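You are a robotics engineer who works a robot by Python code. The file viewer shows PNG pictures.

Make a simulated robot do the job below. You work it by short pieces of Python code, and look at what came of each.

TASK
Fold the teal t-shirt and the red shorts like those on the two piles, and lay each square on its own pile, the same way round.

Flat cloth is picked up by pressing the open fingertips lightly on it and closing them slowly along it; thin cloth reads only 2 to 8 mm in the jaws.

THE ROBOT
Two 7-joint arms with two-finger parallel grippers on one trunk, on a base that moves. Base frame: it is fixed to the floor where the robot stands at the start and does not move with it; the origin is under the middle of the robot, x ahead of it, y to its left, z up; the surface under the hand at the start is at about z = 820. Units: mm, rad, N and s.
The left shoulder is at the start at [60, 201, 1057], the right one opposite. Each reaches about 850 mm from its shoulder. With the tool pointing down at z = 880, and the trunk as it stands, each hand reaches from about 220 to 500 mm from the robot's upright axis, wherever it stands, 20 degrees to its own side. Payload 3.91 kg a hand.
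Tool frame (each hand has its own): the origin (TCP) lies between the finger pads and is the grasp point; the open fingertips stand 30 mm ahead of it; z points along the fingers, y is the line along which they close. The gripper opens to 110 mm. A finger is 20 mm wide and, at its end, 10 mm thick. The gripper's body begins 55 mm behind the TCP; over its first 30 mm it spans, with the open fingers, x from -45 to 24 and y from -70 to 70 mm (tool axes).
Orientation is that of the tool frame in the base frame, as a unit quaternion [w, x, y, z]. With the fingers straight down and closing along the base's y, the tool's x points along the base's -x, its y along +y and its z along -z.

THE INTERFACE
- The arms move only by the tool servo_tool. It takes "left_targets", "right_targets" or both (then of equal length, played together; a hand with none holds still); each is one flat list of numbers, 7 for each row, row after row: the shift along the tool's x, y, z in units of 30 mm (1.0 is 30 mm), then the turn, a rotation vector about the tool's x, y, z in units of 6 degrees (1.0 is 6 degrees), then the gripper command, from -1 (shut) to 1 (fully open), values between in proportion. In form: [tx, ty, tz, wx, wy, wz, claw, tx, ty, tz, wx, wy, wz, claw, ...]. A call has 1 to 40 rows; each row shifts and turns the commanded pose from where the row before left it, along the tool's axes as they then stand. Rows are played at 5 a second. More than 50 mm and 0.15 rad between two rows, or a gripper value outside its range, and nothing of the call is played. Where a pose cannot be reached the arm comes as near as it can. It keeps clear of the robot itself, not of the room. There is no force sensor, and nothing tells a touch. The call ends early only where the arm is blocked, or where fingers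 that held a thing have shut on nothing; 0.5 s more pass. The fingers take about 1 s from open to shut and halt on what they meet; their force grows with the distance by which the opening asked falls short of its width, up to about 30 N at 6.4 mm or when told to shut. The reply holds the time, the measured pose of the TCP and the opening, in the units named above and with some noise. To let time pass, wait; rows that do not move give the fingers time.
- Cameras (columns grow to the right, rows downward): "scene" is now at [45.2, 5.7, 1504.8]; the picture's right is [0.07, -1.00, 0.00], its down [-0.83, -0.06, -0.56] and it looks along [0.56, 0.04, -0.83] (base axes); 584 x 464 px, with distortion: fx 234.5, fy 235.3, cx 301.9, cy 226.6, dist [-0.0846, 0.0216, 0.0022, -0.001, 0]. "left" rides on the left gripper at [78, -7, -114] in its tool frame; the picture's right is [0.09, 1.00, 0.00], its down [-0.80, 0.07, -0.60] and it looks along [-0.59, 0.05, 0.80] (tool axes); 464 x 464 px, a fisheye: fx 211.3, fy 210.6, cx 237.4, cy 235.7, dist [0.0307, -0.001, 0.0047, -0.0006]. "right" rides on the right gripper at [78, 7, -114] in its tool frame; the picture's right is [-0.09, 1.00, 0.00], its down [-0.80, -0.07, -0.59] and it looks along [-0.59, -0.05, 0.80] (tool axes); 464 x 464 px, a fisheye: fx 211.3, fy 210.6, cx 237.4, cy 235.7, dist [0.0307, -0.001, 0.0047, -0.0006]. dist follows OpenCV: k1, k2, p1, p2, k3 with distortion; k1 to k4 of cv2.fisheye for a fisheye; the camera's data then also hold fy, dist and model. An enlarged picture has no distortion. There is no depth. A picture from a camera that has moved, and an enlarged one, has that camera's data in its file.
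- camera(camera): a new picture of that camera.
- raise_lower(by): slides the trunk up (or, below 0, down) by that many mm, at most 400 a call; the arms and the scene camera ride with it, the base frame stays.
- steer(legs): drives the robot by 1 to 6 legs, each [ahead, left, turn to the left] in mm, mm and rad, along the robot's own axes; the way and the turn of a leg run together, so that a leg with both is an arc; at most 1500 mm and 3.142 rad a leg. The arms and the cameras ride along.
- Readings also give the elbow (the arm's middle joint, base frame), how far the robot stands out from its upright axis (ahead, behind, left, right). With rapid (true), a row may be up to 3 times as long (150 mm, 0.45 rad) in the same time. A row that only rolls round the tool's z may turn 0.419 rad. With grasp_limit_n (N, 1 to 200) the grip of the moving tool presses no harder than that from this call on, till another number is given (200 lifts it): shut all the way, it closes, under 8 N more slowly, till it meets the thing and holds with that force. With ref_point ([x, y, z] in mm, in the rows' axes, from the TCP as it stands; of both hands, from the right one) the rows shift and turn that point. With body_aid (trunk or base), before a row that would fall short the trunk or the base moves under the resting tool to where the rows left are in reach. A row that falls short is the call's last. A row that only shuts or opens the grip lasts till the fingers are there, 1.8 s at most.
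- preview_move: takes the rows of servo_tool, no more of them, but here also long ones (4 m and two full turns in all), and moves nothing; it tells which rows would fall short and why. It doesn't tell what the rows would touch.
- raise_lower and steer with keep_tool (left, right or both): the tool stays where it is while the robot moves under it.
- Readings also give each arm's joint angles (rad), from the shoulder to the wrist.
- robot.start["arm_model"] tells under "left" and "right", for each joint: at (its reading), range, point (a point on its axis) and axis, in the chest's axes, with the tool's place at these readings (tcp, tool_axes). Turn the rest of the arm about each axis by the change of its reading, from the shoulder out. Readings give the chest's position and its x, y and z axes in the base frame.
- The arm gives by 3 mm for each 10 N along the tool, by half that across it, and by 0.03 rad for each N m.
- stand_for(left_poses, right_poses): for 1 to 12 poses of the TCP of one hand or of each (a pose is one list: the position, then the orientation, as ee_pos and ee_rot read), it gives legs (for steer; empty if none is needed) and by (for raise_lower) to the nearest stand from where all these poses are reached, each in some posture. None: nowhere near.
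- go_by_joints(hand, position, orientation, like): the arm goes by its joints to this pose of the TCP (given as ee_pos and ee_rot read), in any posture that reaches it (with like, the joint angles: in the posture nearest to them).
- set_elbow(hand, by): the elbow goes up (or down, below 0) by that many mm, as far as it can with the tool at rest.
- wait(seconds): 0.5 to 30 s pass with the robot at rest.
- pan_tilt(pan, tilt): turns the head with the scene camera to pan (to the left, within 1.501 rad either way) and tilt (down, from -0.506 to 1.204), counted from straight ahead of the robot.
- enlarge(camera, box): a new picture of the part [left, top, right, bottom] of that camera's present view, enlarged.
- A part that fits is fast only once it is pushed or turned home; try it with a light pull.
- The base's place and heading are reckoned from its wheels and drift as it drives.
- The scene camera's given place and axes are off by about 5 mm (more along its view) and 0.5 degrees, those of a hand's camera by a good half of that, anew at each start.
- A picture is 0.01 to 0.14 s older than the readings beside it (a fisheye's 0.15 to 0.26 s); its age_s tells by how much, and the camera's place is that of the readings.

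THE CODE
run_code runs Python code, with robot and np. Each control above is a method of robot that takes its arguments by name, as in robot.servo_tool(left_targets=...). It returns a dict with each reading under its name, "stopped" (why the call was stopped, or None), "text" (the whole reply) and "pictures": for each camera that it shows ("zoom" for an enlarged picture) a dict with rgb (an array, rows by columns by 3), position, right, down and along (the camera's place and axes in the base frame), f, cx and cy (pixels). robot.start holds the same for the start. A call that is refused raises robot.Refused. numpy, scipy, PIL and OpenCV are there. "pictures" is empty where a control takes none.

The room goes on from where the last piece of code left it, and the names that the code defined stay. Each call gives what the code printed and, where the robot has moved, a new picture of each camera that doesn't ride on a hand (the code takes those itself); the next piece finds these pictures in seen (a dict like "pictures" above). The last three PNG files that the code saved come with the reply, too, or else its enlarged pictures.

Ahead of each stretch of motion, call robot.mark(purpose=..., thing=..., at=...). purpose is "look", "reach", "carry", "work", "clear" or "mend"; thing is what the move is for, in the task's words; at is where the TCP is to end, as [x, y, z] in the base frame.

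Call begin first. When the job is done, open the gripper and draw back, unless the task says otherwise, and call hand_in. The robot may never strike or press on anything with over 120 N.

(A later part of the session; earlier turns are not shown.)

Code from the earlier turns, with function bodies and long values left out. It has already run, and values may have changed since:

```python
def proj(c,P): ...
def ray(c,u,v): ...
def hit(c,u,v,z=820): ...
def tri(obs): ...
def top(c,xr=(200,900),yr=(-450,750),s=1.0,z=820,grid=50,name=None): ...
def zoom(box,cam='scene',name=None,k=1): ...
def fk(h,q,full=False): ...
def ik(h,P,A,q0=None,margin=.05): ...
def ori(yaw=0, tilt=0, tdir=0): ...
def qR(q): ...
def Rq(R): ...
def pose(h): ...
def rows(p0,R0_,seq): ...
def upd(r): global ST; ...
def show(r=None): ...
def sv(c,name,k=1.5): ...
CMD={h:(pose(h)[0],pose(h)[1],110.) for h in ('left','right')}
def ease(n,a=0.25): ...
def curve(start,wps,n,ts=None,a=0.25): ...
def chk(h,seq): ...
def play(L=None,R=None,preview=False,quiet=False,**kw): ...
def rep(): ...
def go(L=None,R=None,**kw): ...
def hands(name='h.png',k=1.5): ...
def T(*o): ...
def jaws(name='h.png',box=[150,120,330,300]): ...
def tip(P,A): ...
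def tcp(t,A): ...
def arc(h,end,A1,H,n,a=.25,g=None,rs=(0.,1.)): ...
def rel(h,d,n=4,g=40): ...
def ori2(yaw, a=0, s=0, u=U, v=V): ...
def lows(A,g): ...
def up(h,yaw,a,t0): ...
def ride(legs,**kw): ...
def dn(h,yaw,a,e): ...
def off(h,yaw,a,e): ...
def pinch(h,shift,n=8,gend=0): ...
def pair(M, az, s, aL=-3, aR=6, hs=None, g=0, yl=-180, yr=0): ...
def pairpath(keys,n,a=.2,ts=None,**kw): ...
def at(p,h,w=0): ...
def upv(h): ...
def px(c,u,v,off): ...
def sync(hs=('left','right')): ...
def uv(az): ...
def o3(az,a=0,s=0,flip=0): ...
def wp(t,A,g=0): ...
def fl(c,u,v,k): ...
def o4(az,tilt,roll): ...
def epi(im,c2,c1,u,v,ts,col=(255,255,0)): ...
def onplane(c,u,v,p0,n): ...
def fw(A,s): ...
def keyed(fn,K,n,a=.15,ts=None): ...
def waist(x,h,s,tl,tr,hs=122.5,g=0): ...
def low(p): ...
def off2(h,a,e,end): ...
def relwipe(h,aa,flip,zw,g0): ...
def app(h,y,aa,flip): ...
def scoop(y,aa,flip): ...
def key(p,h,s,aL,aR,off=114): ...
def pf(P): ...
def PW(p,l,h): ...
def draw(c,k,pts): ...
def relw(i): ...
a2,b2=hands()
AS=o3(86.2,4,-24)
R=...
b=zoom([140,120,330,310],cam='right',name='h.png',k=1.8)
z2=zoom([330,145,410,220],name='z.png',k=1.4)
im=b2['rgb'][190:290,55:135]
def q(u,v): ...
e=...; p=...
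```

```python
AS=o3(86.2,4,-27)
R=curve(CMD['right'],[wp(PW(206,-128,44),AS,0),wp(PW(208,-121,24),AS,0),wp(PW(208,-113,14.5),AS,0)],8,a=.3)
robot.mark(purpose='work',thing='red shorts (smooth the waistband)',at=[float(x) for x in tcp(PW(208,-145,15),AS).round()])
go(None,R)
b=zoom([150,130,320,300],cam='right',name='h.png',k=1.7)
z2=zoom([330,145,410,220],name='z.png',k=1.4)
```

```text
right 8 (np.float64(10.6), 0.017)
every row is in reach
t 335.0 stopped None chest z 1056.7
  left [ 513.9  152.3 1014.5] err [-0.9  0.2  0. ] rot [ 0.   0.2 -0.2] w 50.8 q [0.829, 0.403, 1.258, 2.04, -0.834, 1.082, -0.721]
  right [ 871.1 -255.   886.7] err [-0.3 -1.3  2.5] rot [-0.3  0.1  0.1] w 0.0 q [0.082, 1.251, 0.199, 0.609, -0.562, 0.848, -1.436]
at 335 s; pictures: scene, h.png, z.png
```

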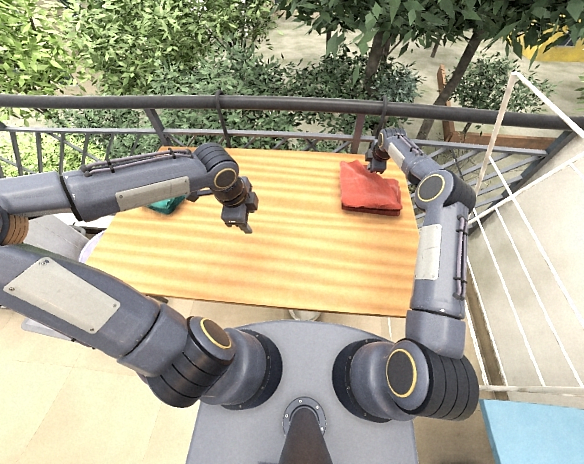

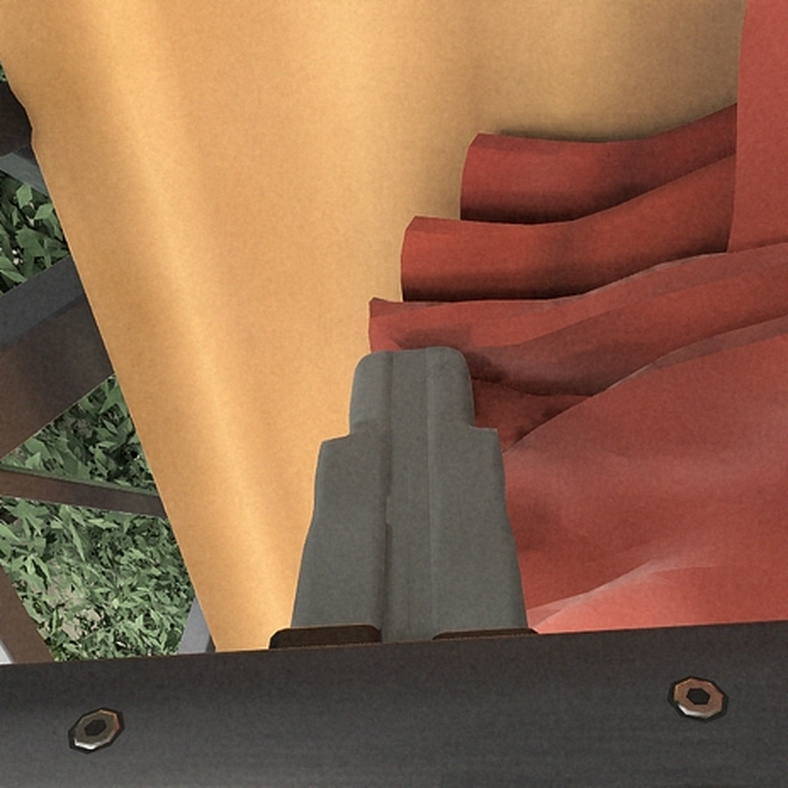

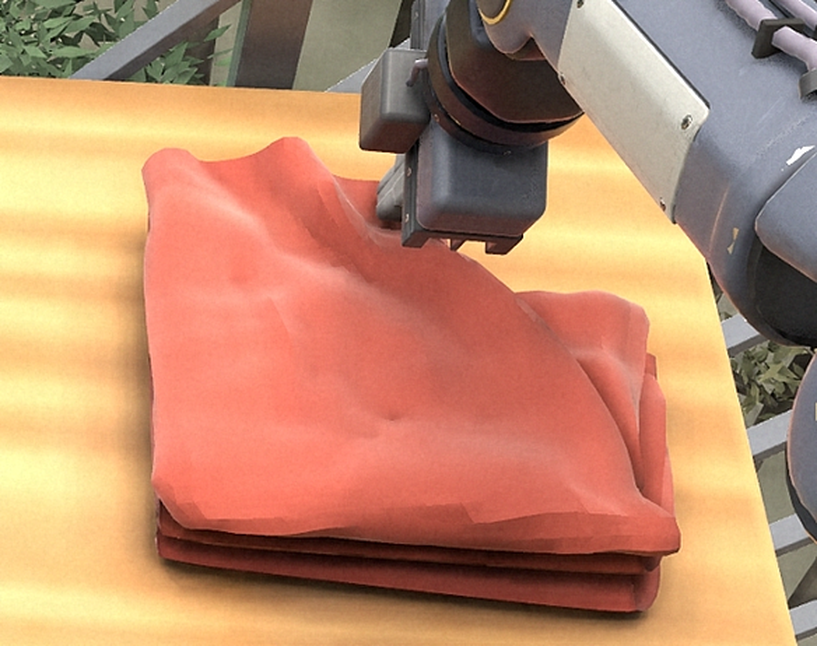

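```python
R=curve(CMD['right'],[wp(PW(208,-138,14.3),AS,0)],6,a=.3)
go(None,R)
b=zoom([150,130,320,300],cam='right',name='h.png',k=1.7)
z2=zoom([330,145,410,220],name='z.png',k=1.4)
```

```text
right 6 (np.float64(5.2), 0.0)
every row is in reach
t 336.7 stopped None chest z 1056.6
  left [ 514.   152.4 1014.4] err [-0.8  0.3 -0.1] rot [ 0.   0.2 -0.2] w 50.8 q [0.829, 0.405, 1.257, 2.04, -0.836, 1.082, -0.721]
  right [ 869.3 -280.3  886.3] err [-0.4 -1.6  2.3] rot [-0.1  0.3  0.1] w 0.0 q [0.124, 1.244, 0.216, 0.597, -0.548, 0.855, -1.489]
at 337 s; pictures: scene, h.png, z.png
```

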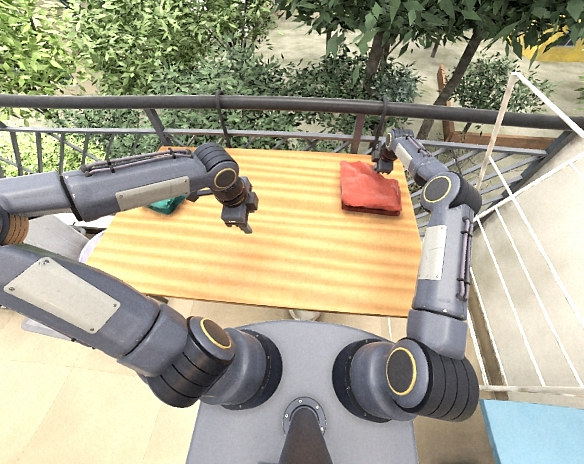

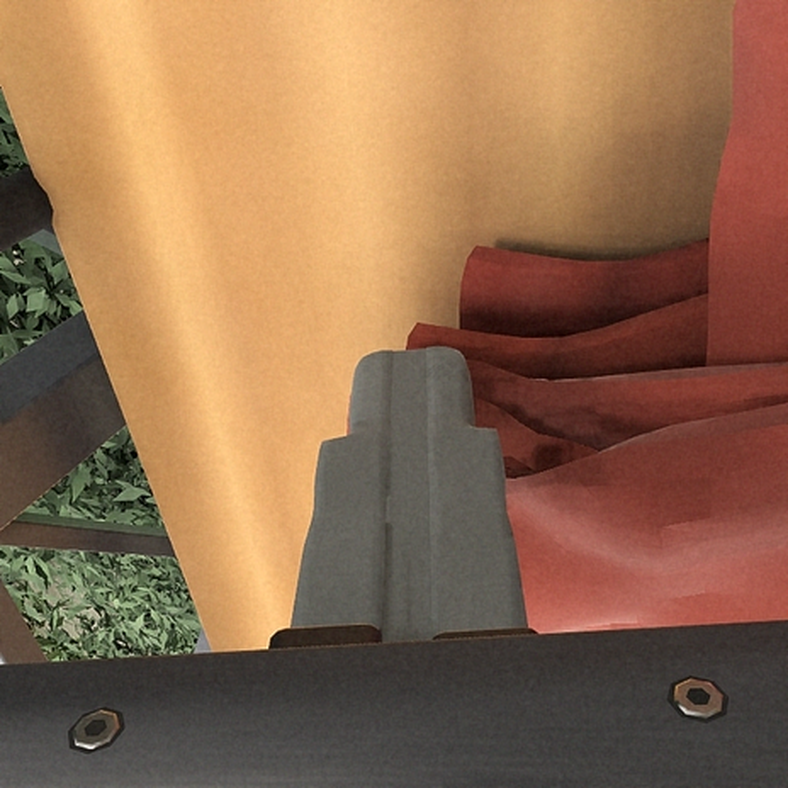

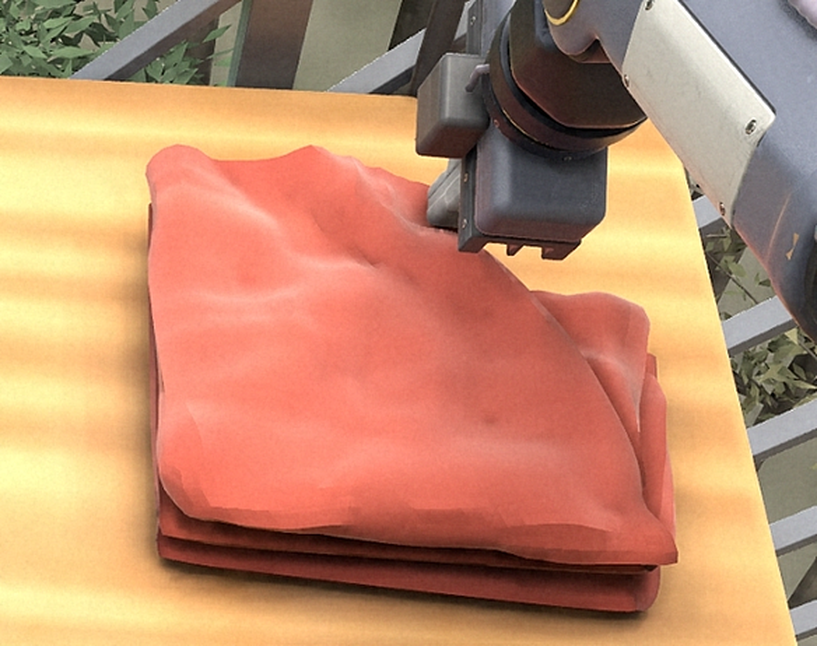

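```python
R=curve(CMD['right'],[wp(PW(206,-141,34),AS,0),wp(PW(180,-146,66),o3(86.2,4,-24),0),wp(PW(135,-150,80),o3(86.2,4,-18),0)],10,a=.3)
robot.mark(purpose='clear',thing='red shorts (waistband)',at=[float(x) for x in R[-1][0].round()])
go(None,R)
b=zoom([110,130,270,290],cam='right',name='h.png',k=1.8)
z2=zoom([335,148,390,192],name='z.png',k=1.6)
```

```text
right 10 (np.float64(14.3), 0.031)
every row is in reach
t 339.0 stopped None chest z 1056.6
  left [ 514.   152.2 1014.4] err [-0.8  0.1 -0.1] rot [ 0.   0.2 -0.2] w 50.8 q [0.829, 0.405, 1.257, 2.04, -0.836, 1.082, -0.721]
  right [ 799.3 -287.5  953. ] err [-1.1 -1.4  1.5] rot [-0.3  0.1 -0.2] w 0.0 q [0.124, 0.977, 0.209, 0.876, -0.517, 1.012, -1.436]
at 339 s; pictures: scene, h.png, z.png
```

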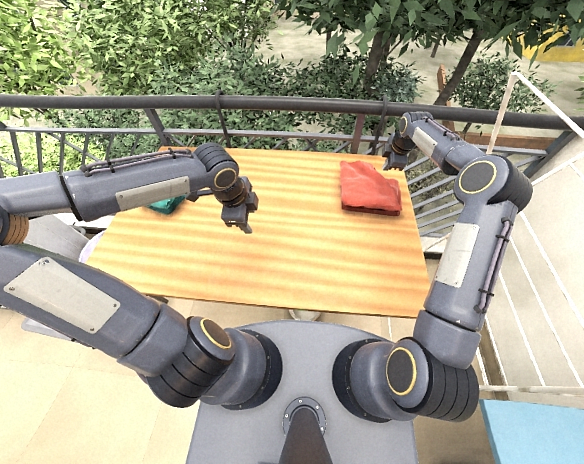

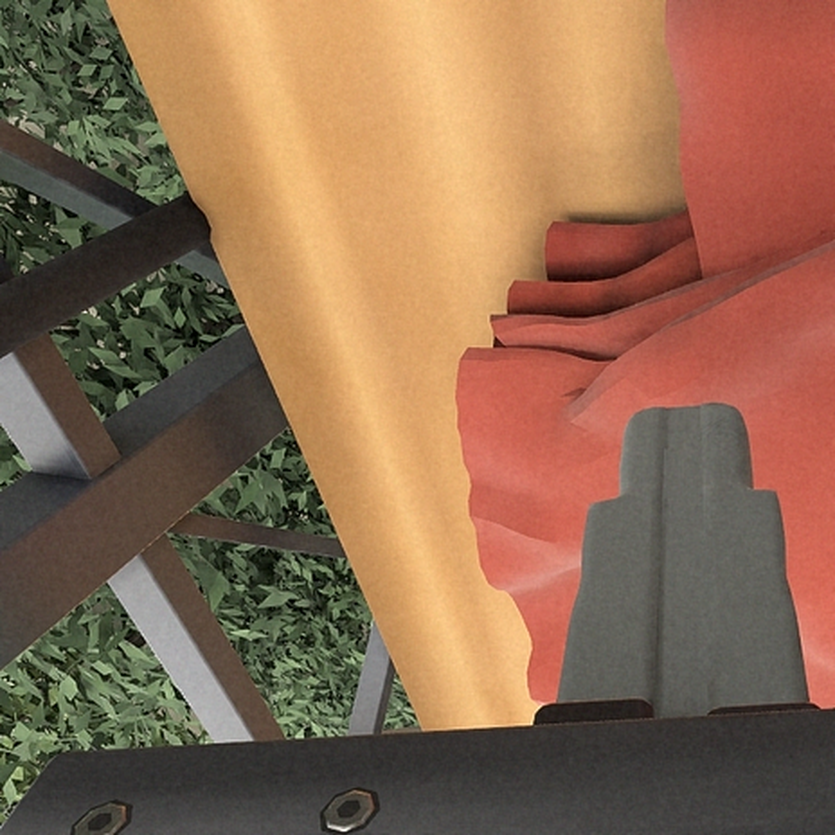

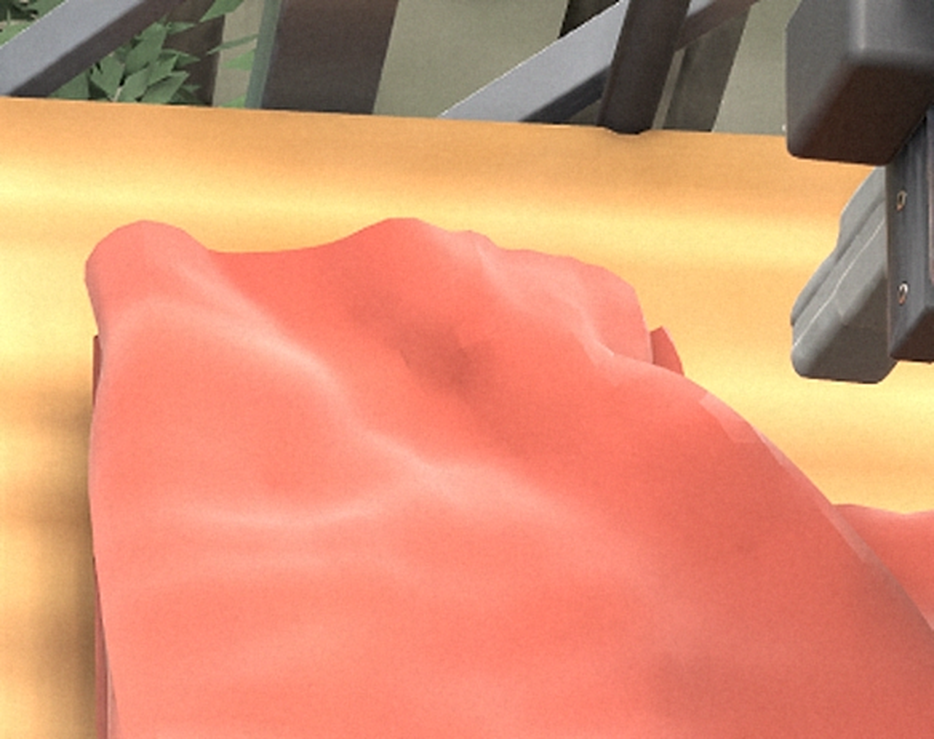

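```python
for n_,o in dict(topc=((z2,634,288,1.6),(b,467,349,1.8)),lowc=((z2,662,327,1.6),(b,493,316,1.8)),bump=((z2,478,233,1.6),(b,468,505,1.8)),peak=((z2,402,218,1.6),(b,487,580,1.8)),valley=((z2,250,253,1.6),(b,531,650,1.8)),crease=((z2,600,355,1.6),(b,570,405,1.8))).items():
    p,e=T(*o);print(n_,pf(p),e)
z3=zoom([330,145,410,220],name='z.png',k=1.6)
b3=zoom([130,20,420,310],cam='right',name='h.png',k=1.8)
```

```text
topc [ 213.7 -133.4   25.1] [2.3 2.3]
lowc [ 206.4 -140.8   20.3] [1.9 1.9]
bump [217.  -92.4  37.5] [1.2 1.2]
peak [211.9 -72.1  45.2] [0.8 0.8]
valley [208.2 -36.8  36.6] [0.5 0.5]
crease [ 184.5 -122.    29.3] [2. 2.]
at 339 s; pictures: z.png, h.png
```

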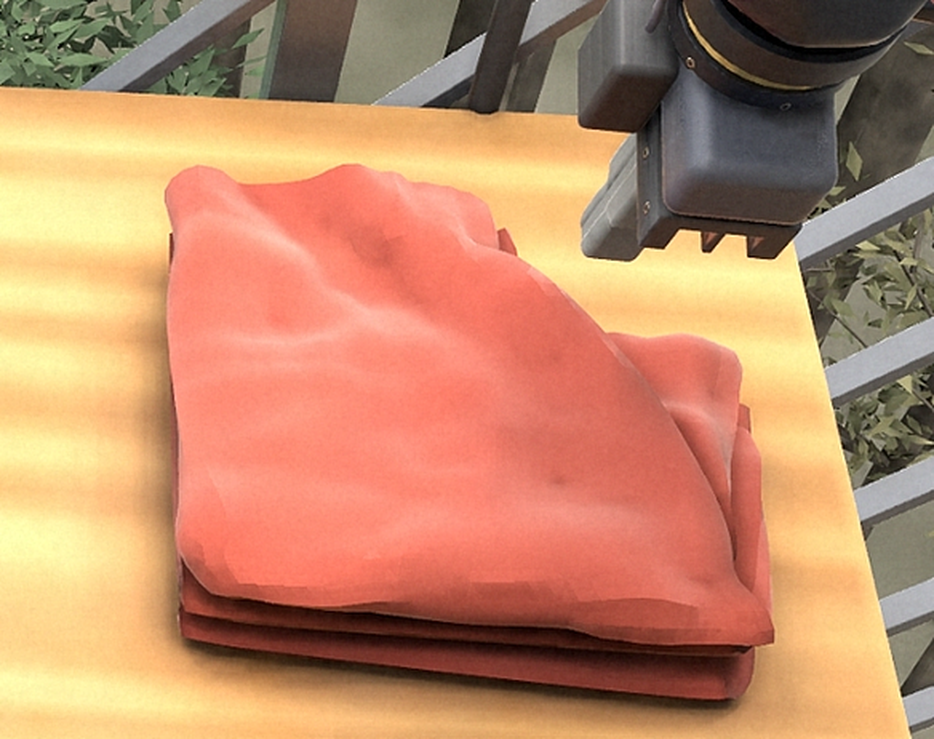

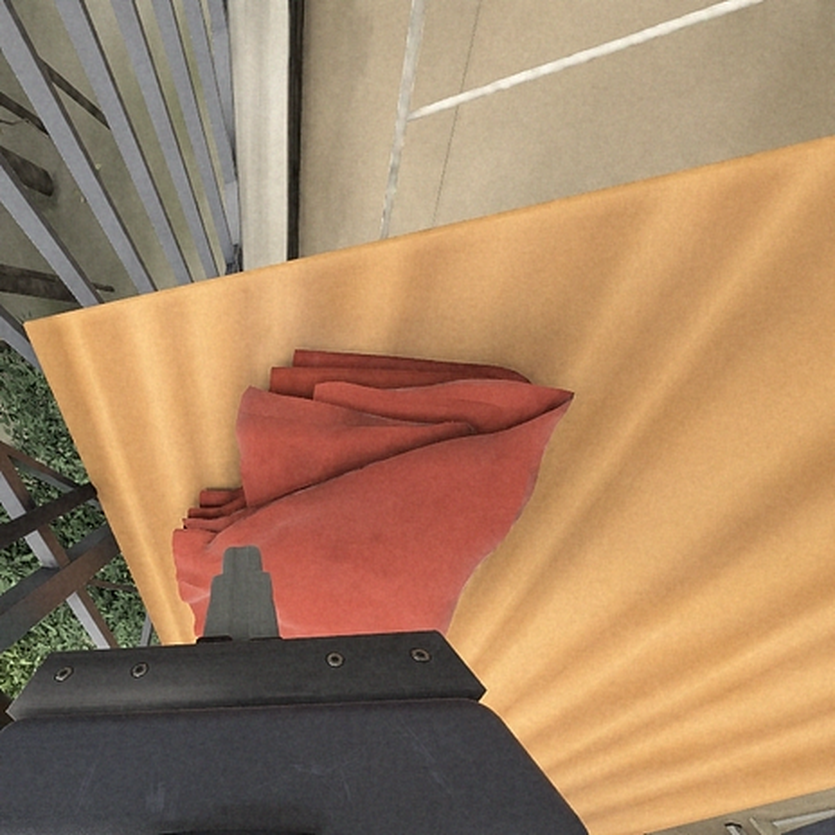

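```python
bprev=b
AR9=o3(88,4,-10)
R=curve(CMD['right'],[wp([700,-262,950],o3(87,4,-15),22),wp([520,-215,985],AR9,50)],13,a=.3)
robot.mark(purpose='clear',thing='red shorts',at=[float(x) for x in R[-1][0].round()])
go(None,R)
show()
z3=zoom([330,145,410,220],name='z.png',k=1.5)
top(z3,xr=(640,960),yr=(-410,-90),s=2.2,z=858,grid=20,name='t.png')
a2,b2=hands()
```

```text
right 13 (np.float64(29.5), 0.014)
every row is in reach
t 341.9 stopped None chest z 1056.6
  left [ 514.   152.3 1014.4] err [-0.8  0.2 -0.1] rot [ 0.   0.2 -0.2] w 50.8 q [0.826, 0.408, 1.253, 2.037, -0.838, 1.084, -0.721]
  right [ 514.4 -217.7 1015.9] err [-0.3 -0.8  1.4] rot [-0.  -0.1  0. ] w 49.6 q [0.052, 0.208, 0.243, 1.977, -0.457, 0.885, -1.159]
t 341.9 stopped None base [108.1, -11.2, -0.041] chest [108.4, -8.8, 1056.6]
left [514.0, 152.3, 1014.4] [0.085, 0.708, 0.701, 0.036] w 50.8 q [0.826, 0.408, 1.253, 2.037, -0.838, 1.084, -0.721] el [276.0, 384.0, 1314.0]
right [514.4, -217.7, 1015.9] [0.086, -0.694, 0.714, -0.039] w 49.6 q [0.052, 0.208, 0.243, 1.977, -0.457, 0.885, -1.159] el [222.0, -333.0, 1366.0]
at 342 s; pictures: scene, z.png, t.png, h.png
```

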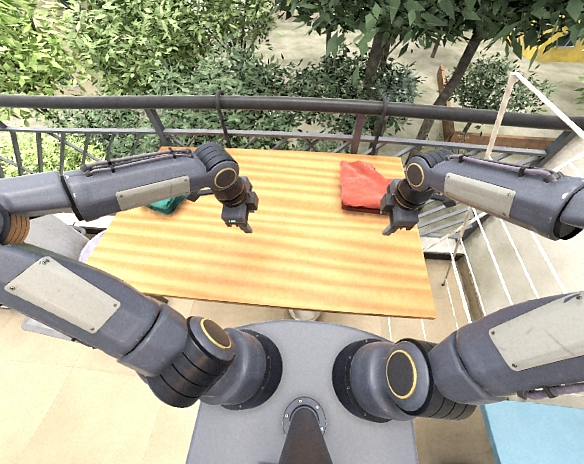

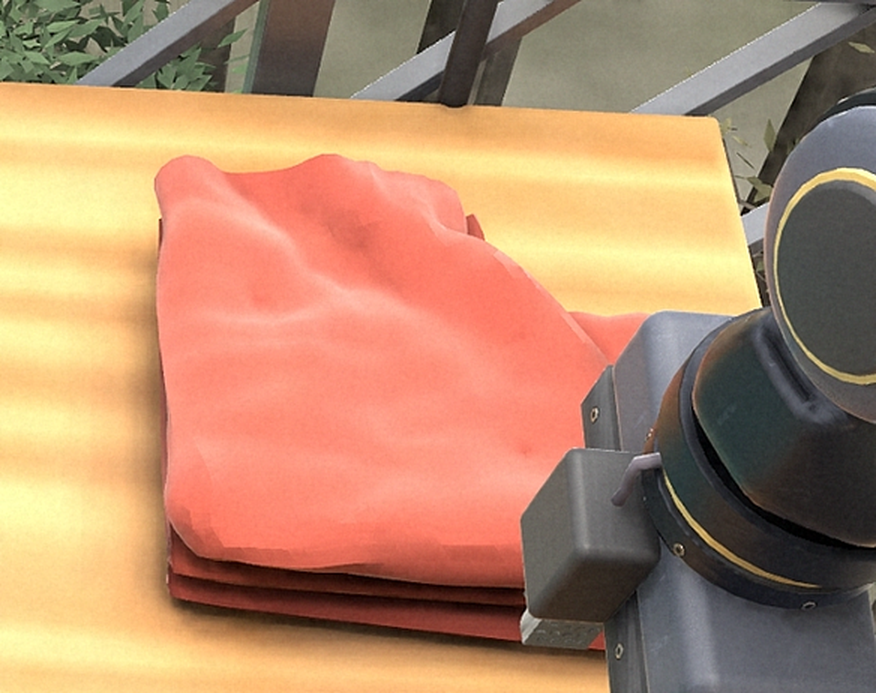

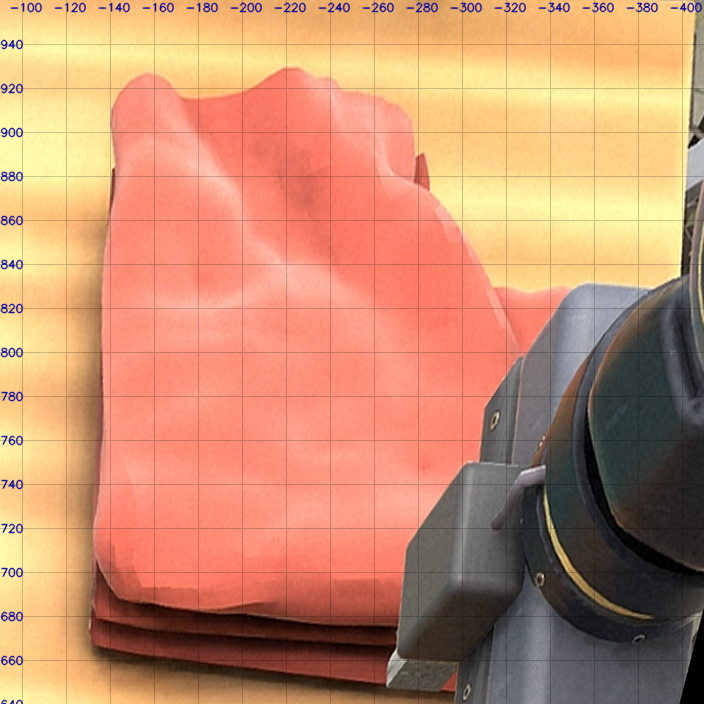

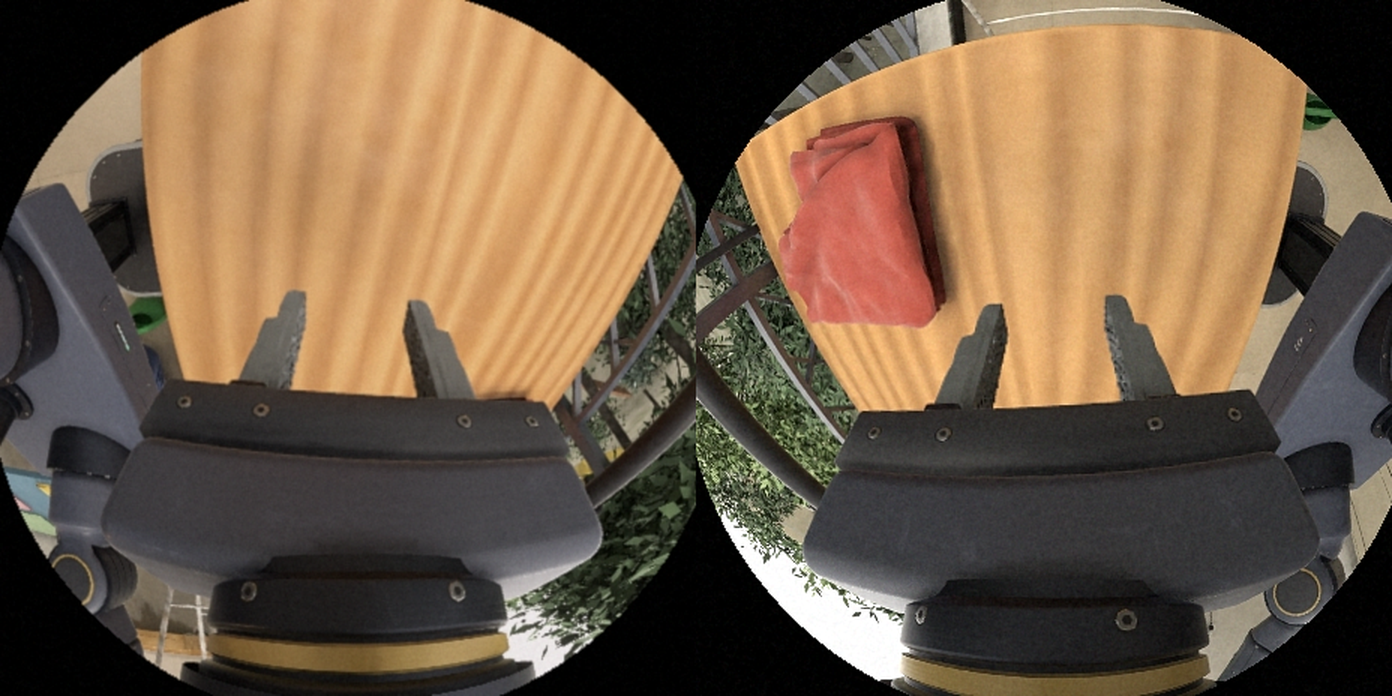

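```python
b4=zoom([35,65,195,235],cam='right',name='h.png',k=1.9)
z5=zoom([115,150,215,225],name='z.png',k=1.3)
```

```text
at 342 s; pictures: h.png, z.png
```

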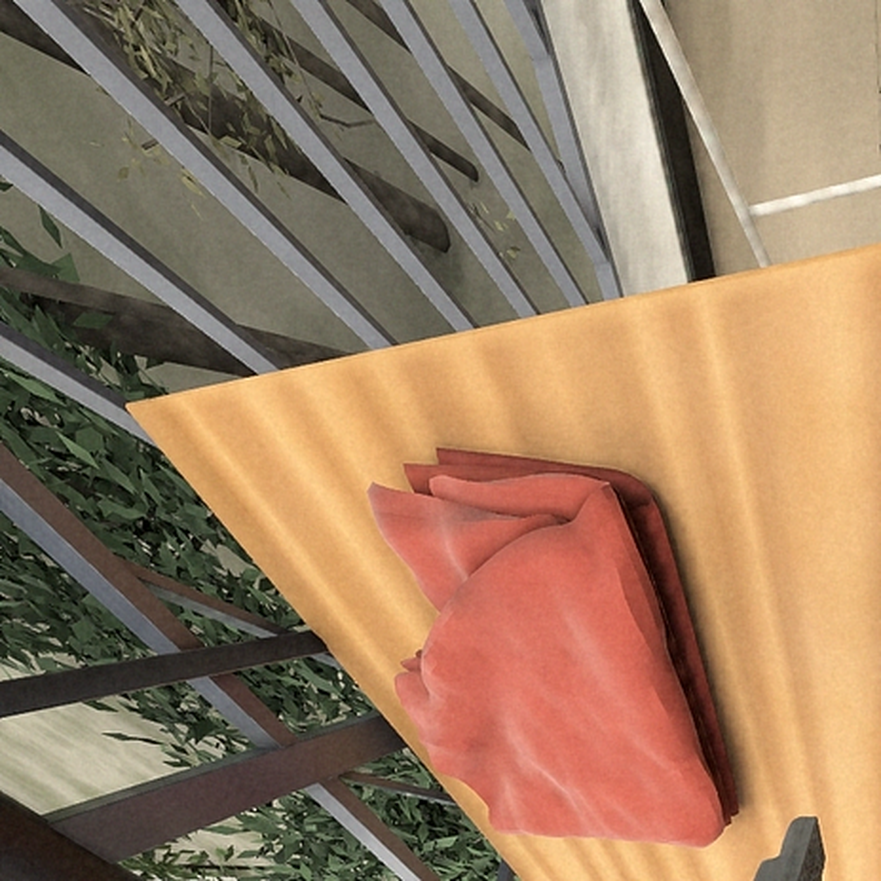

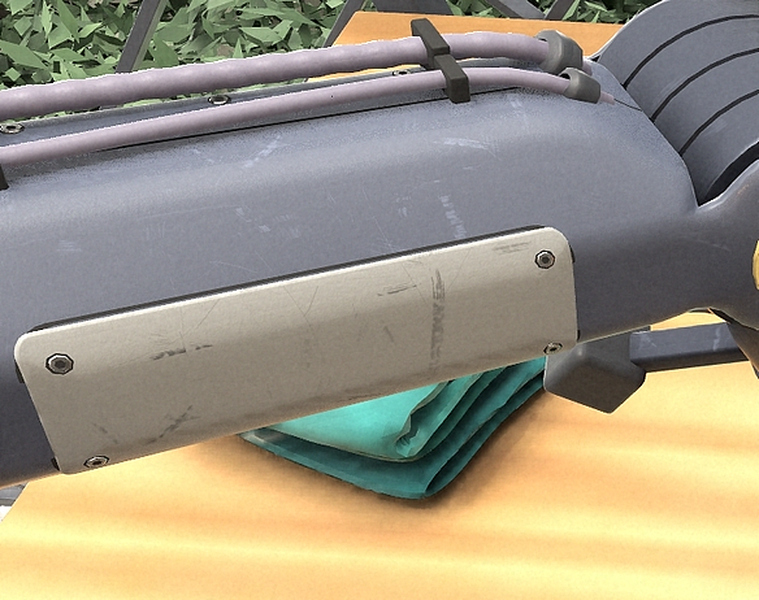

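Request:
hand_in()

```text
Handed in.
```

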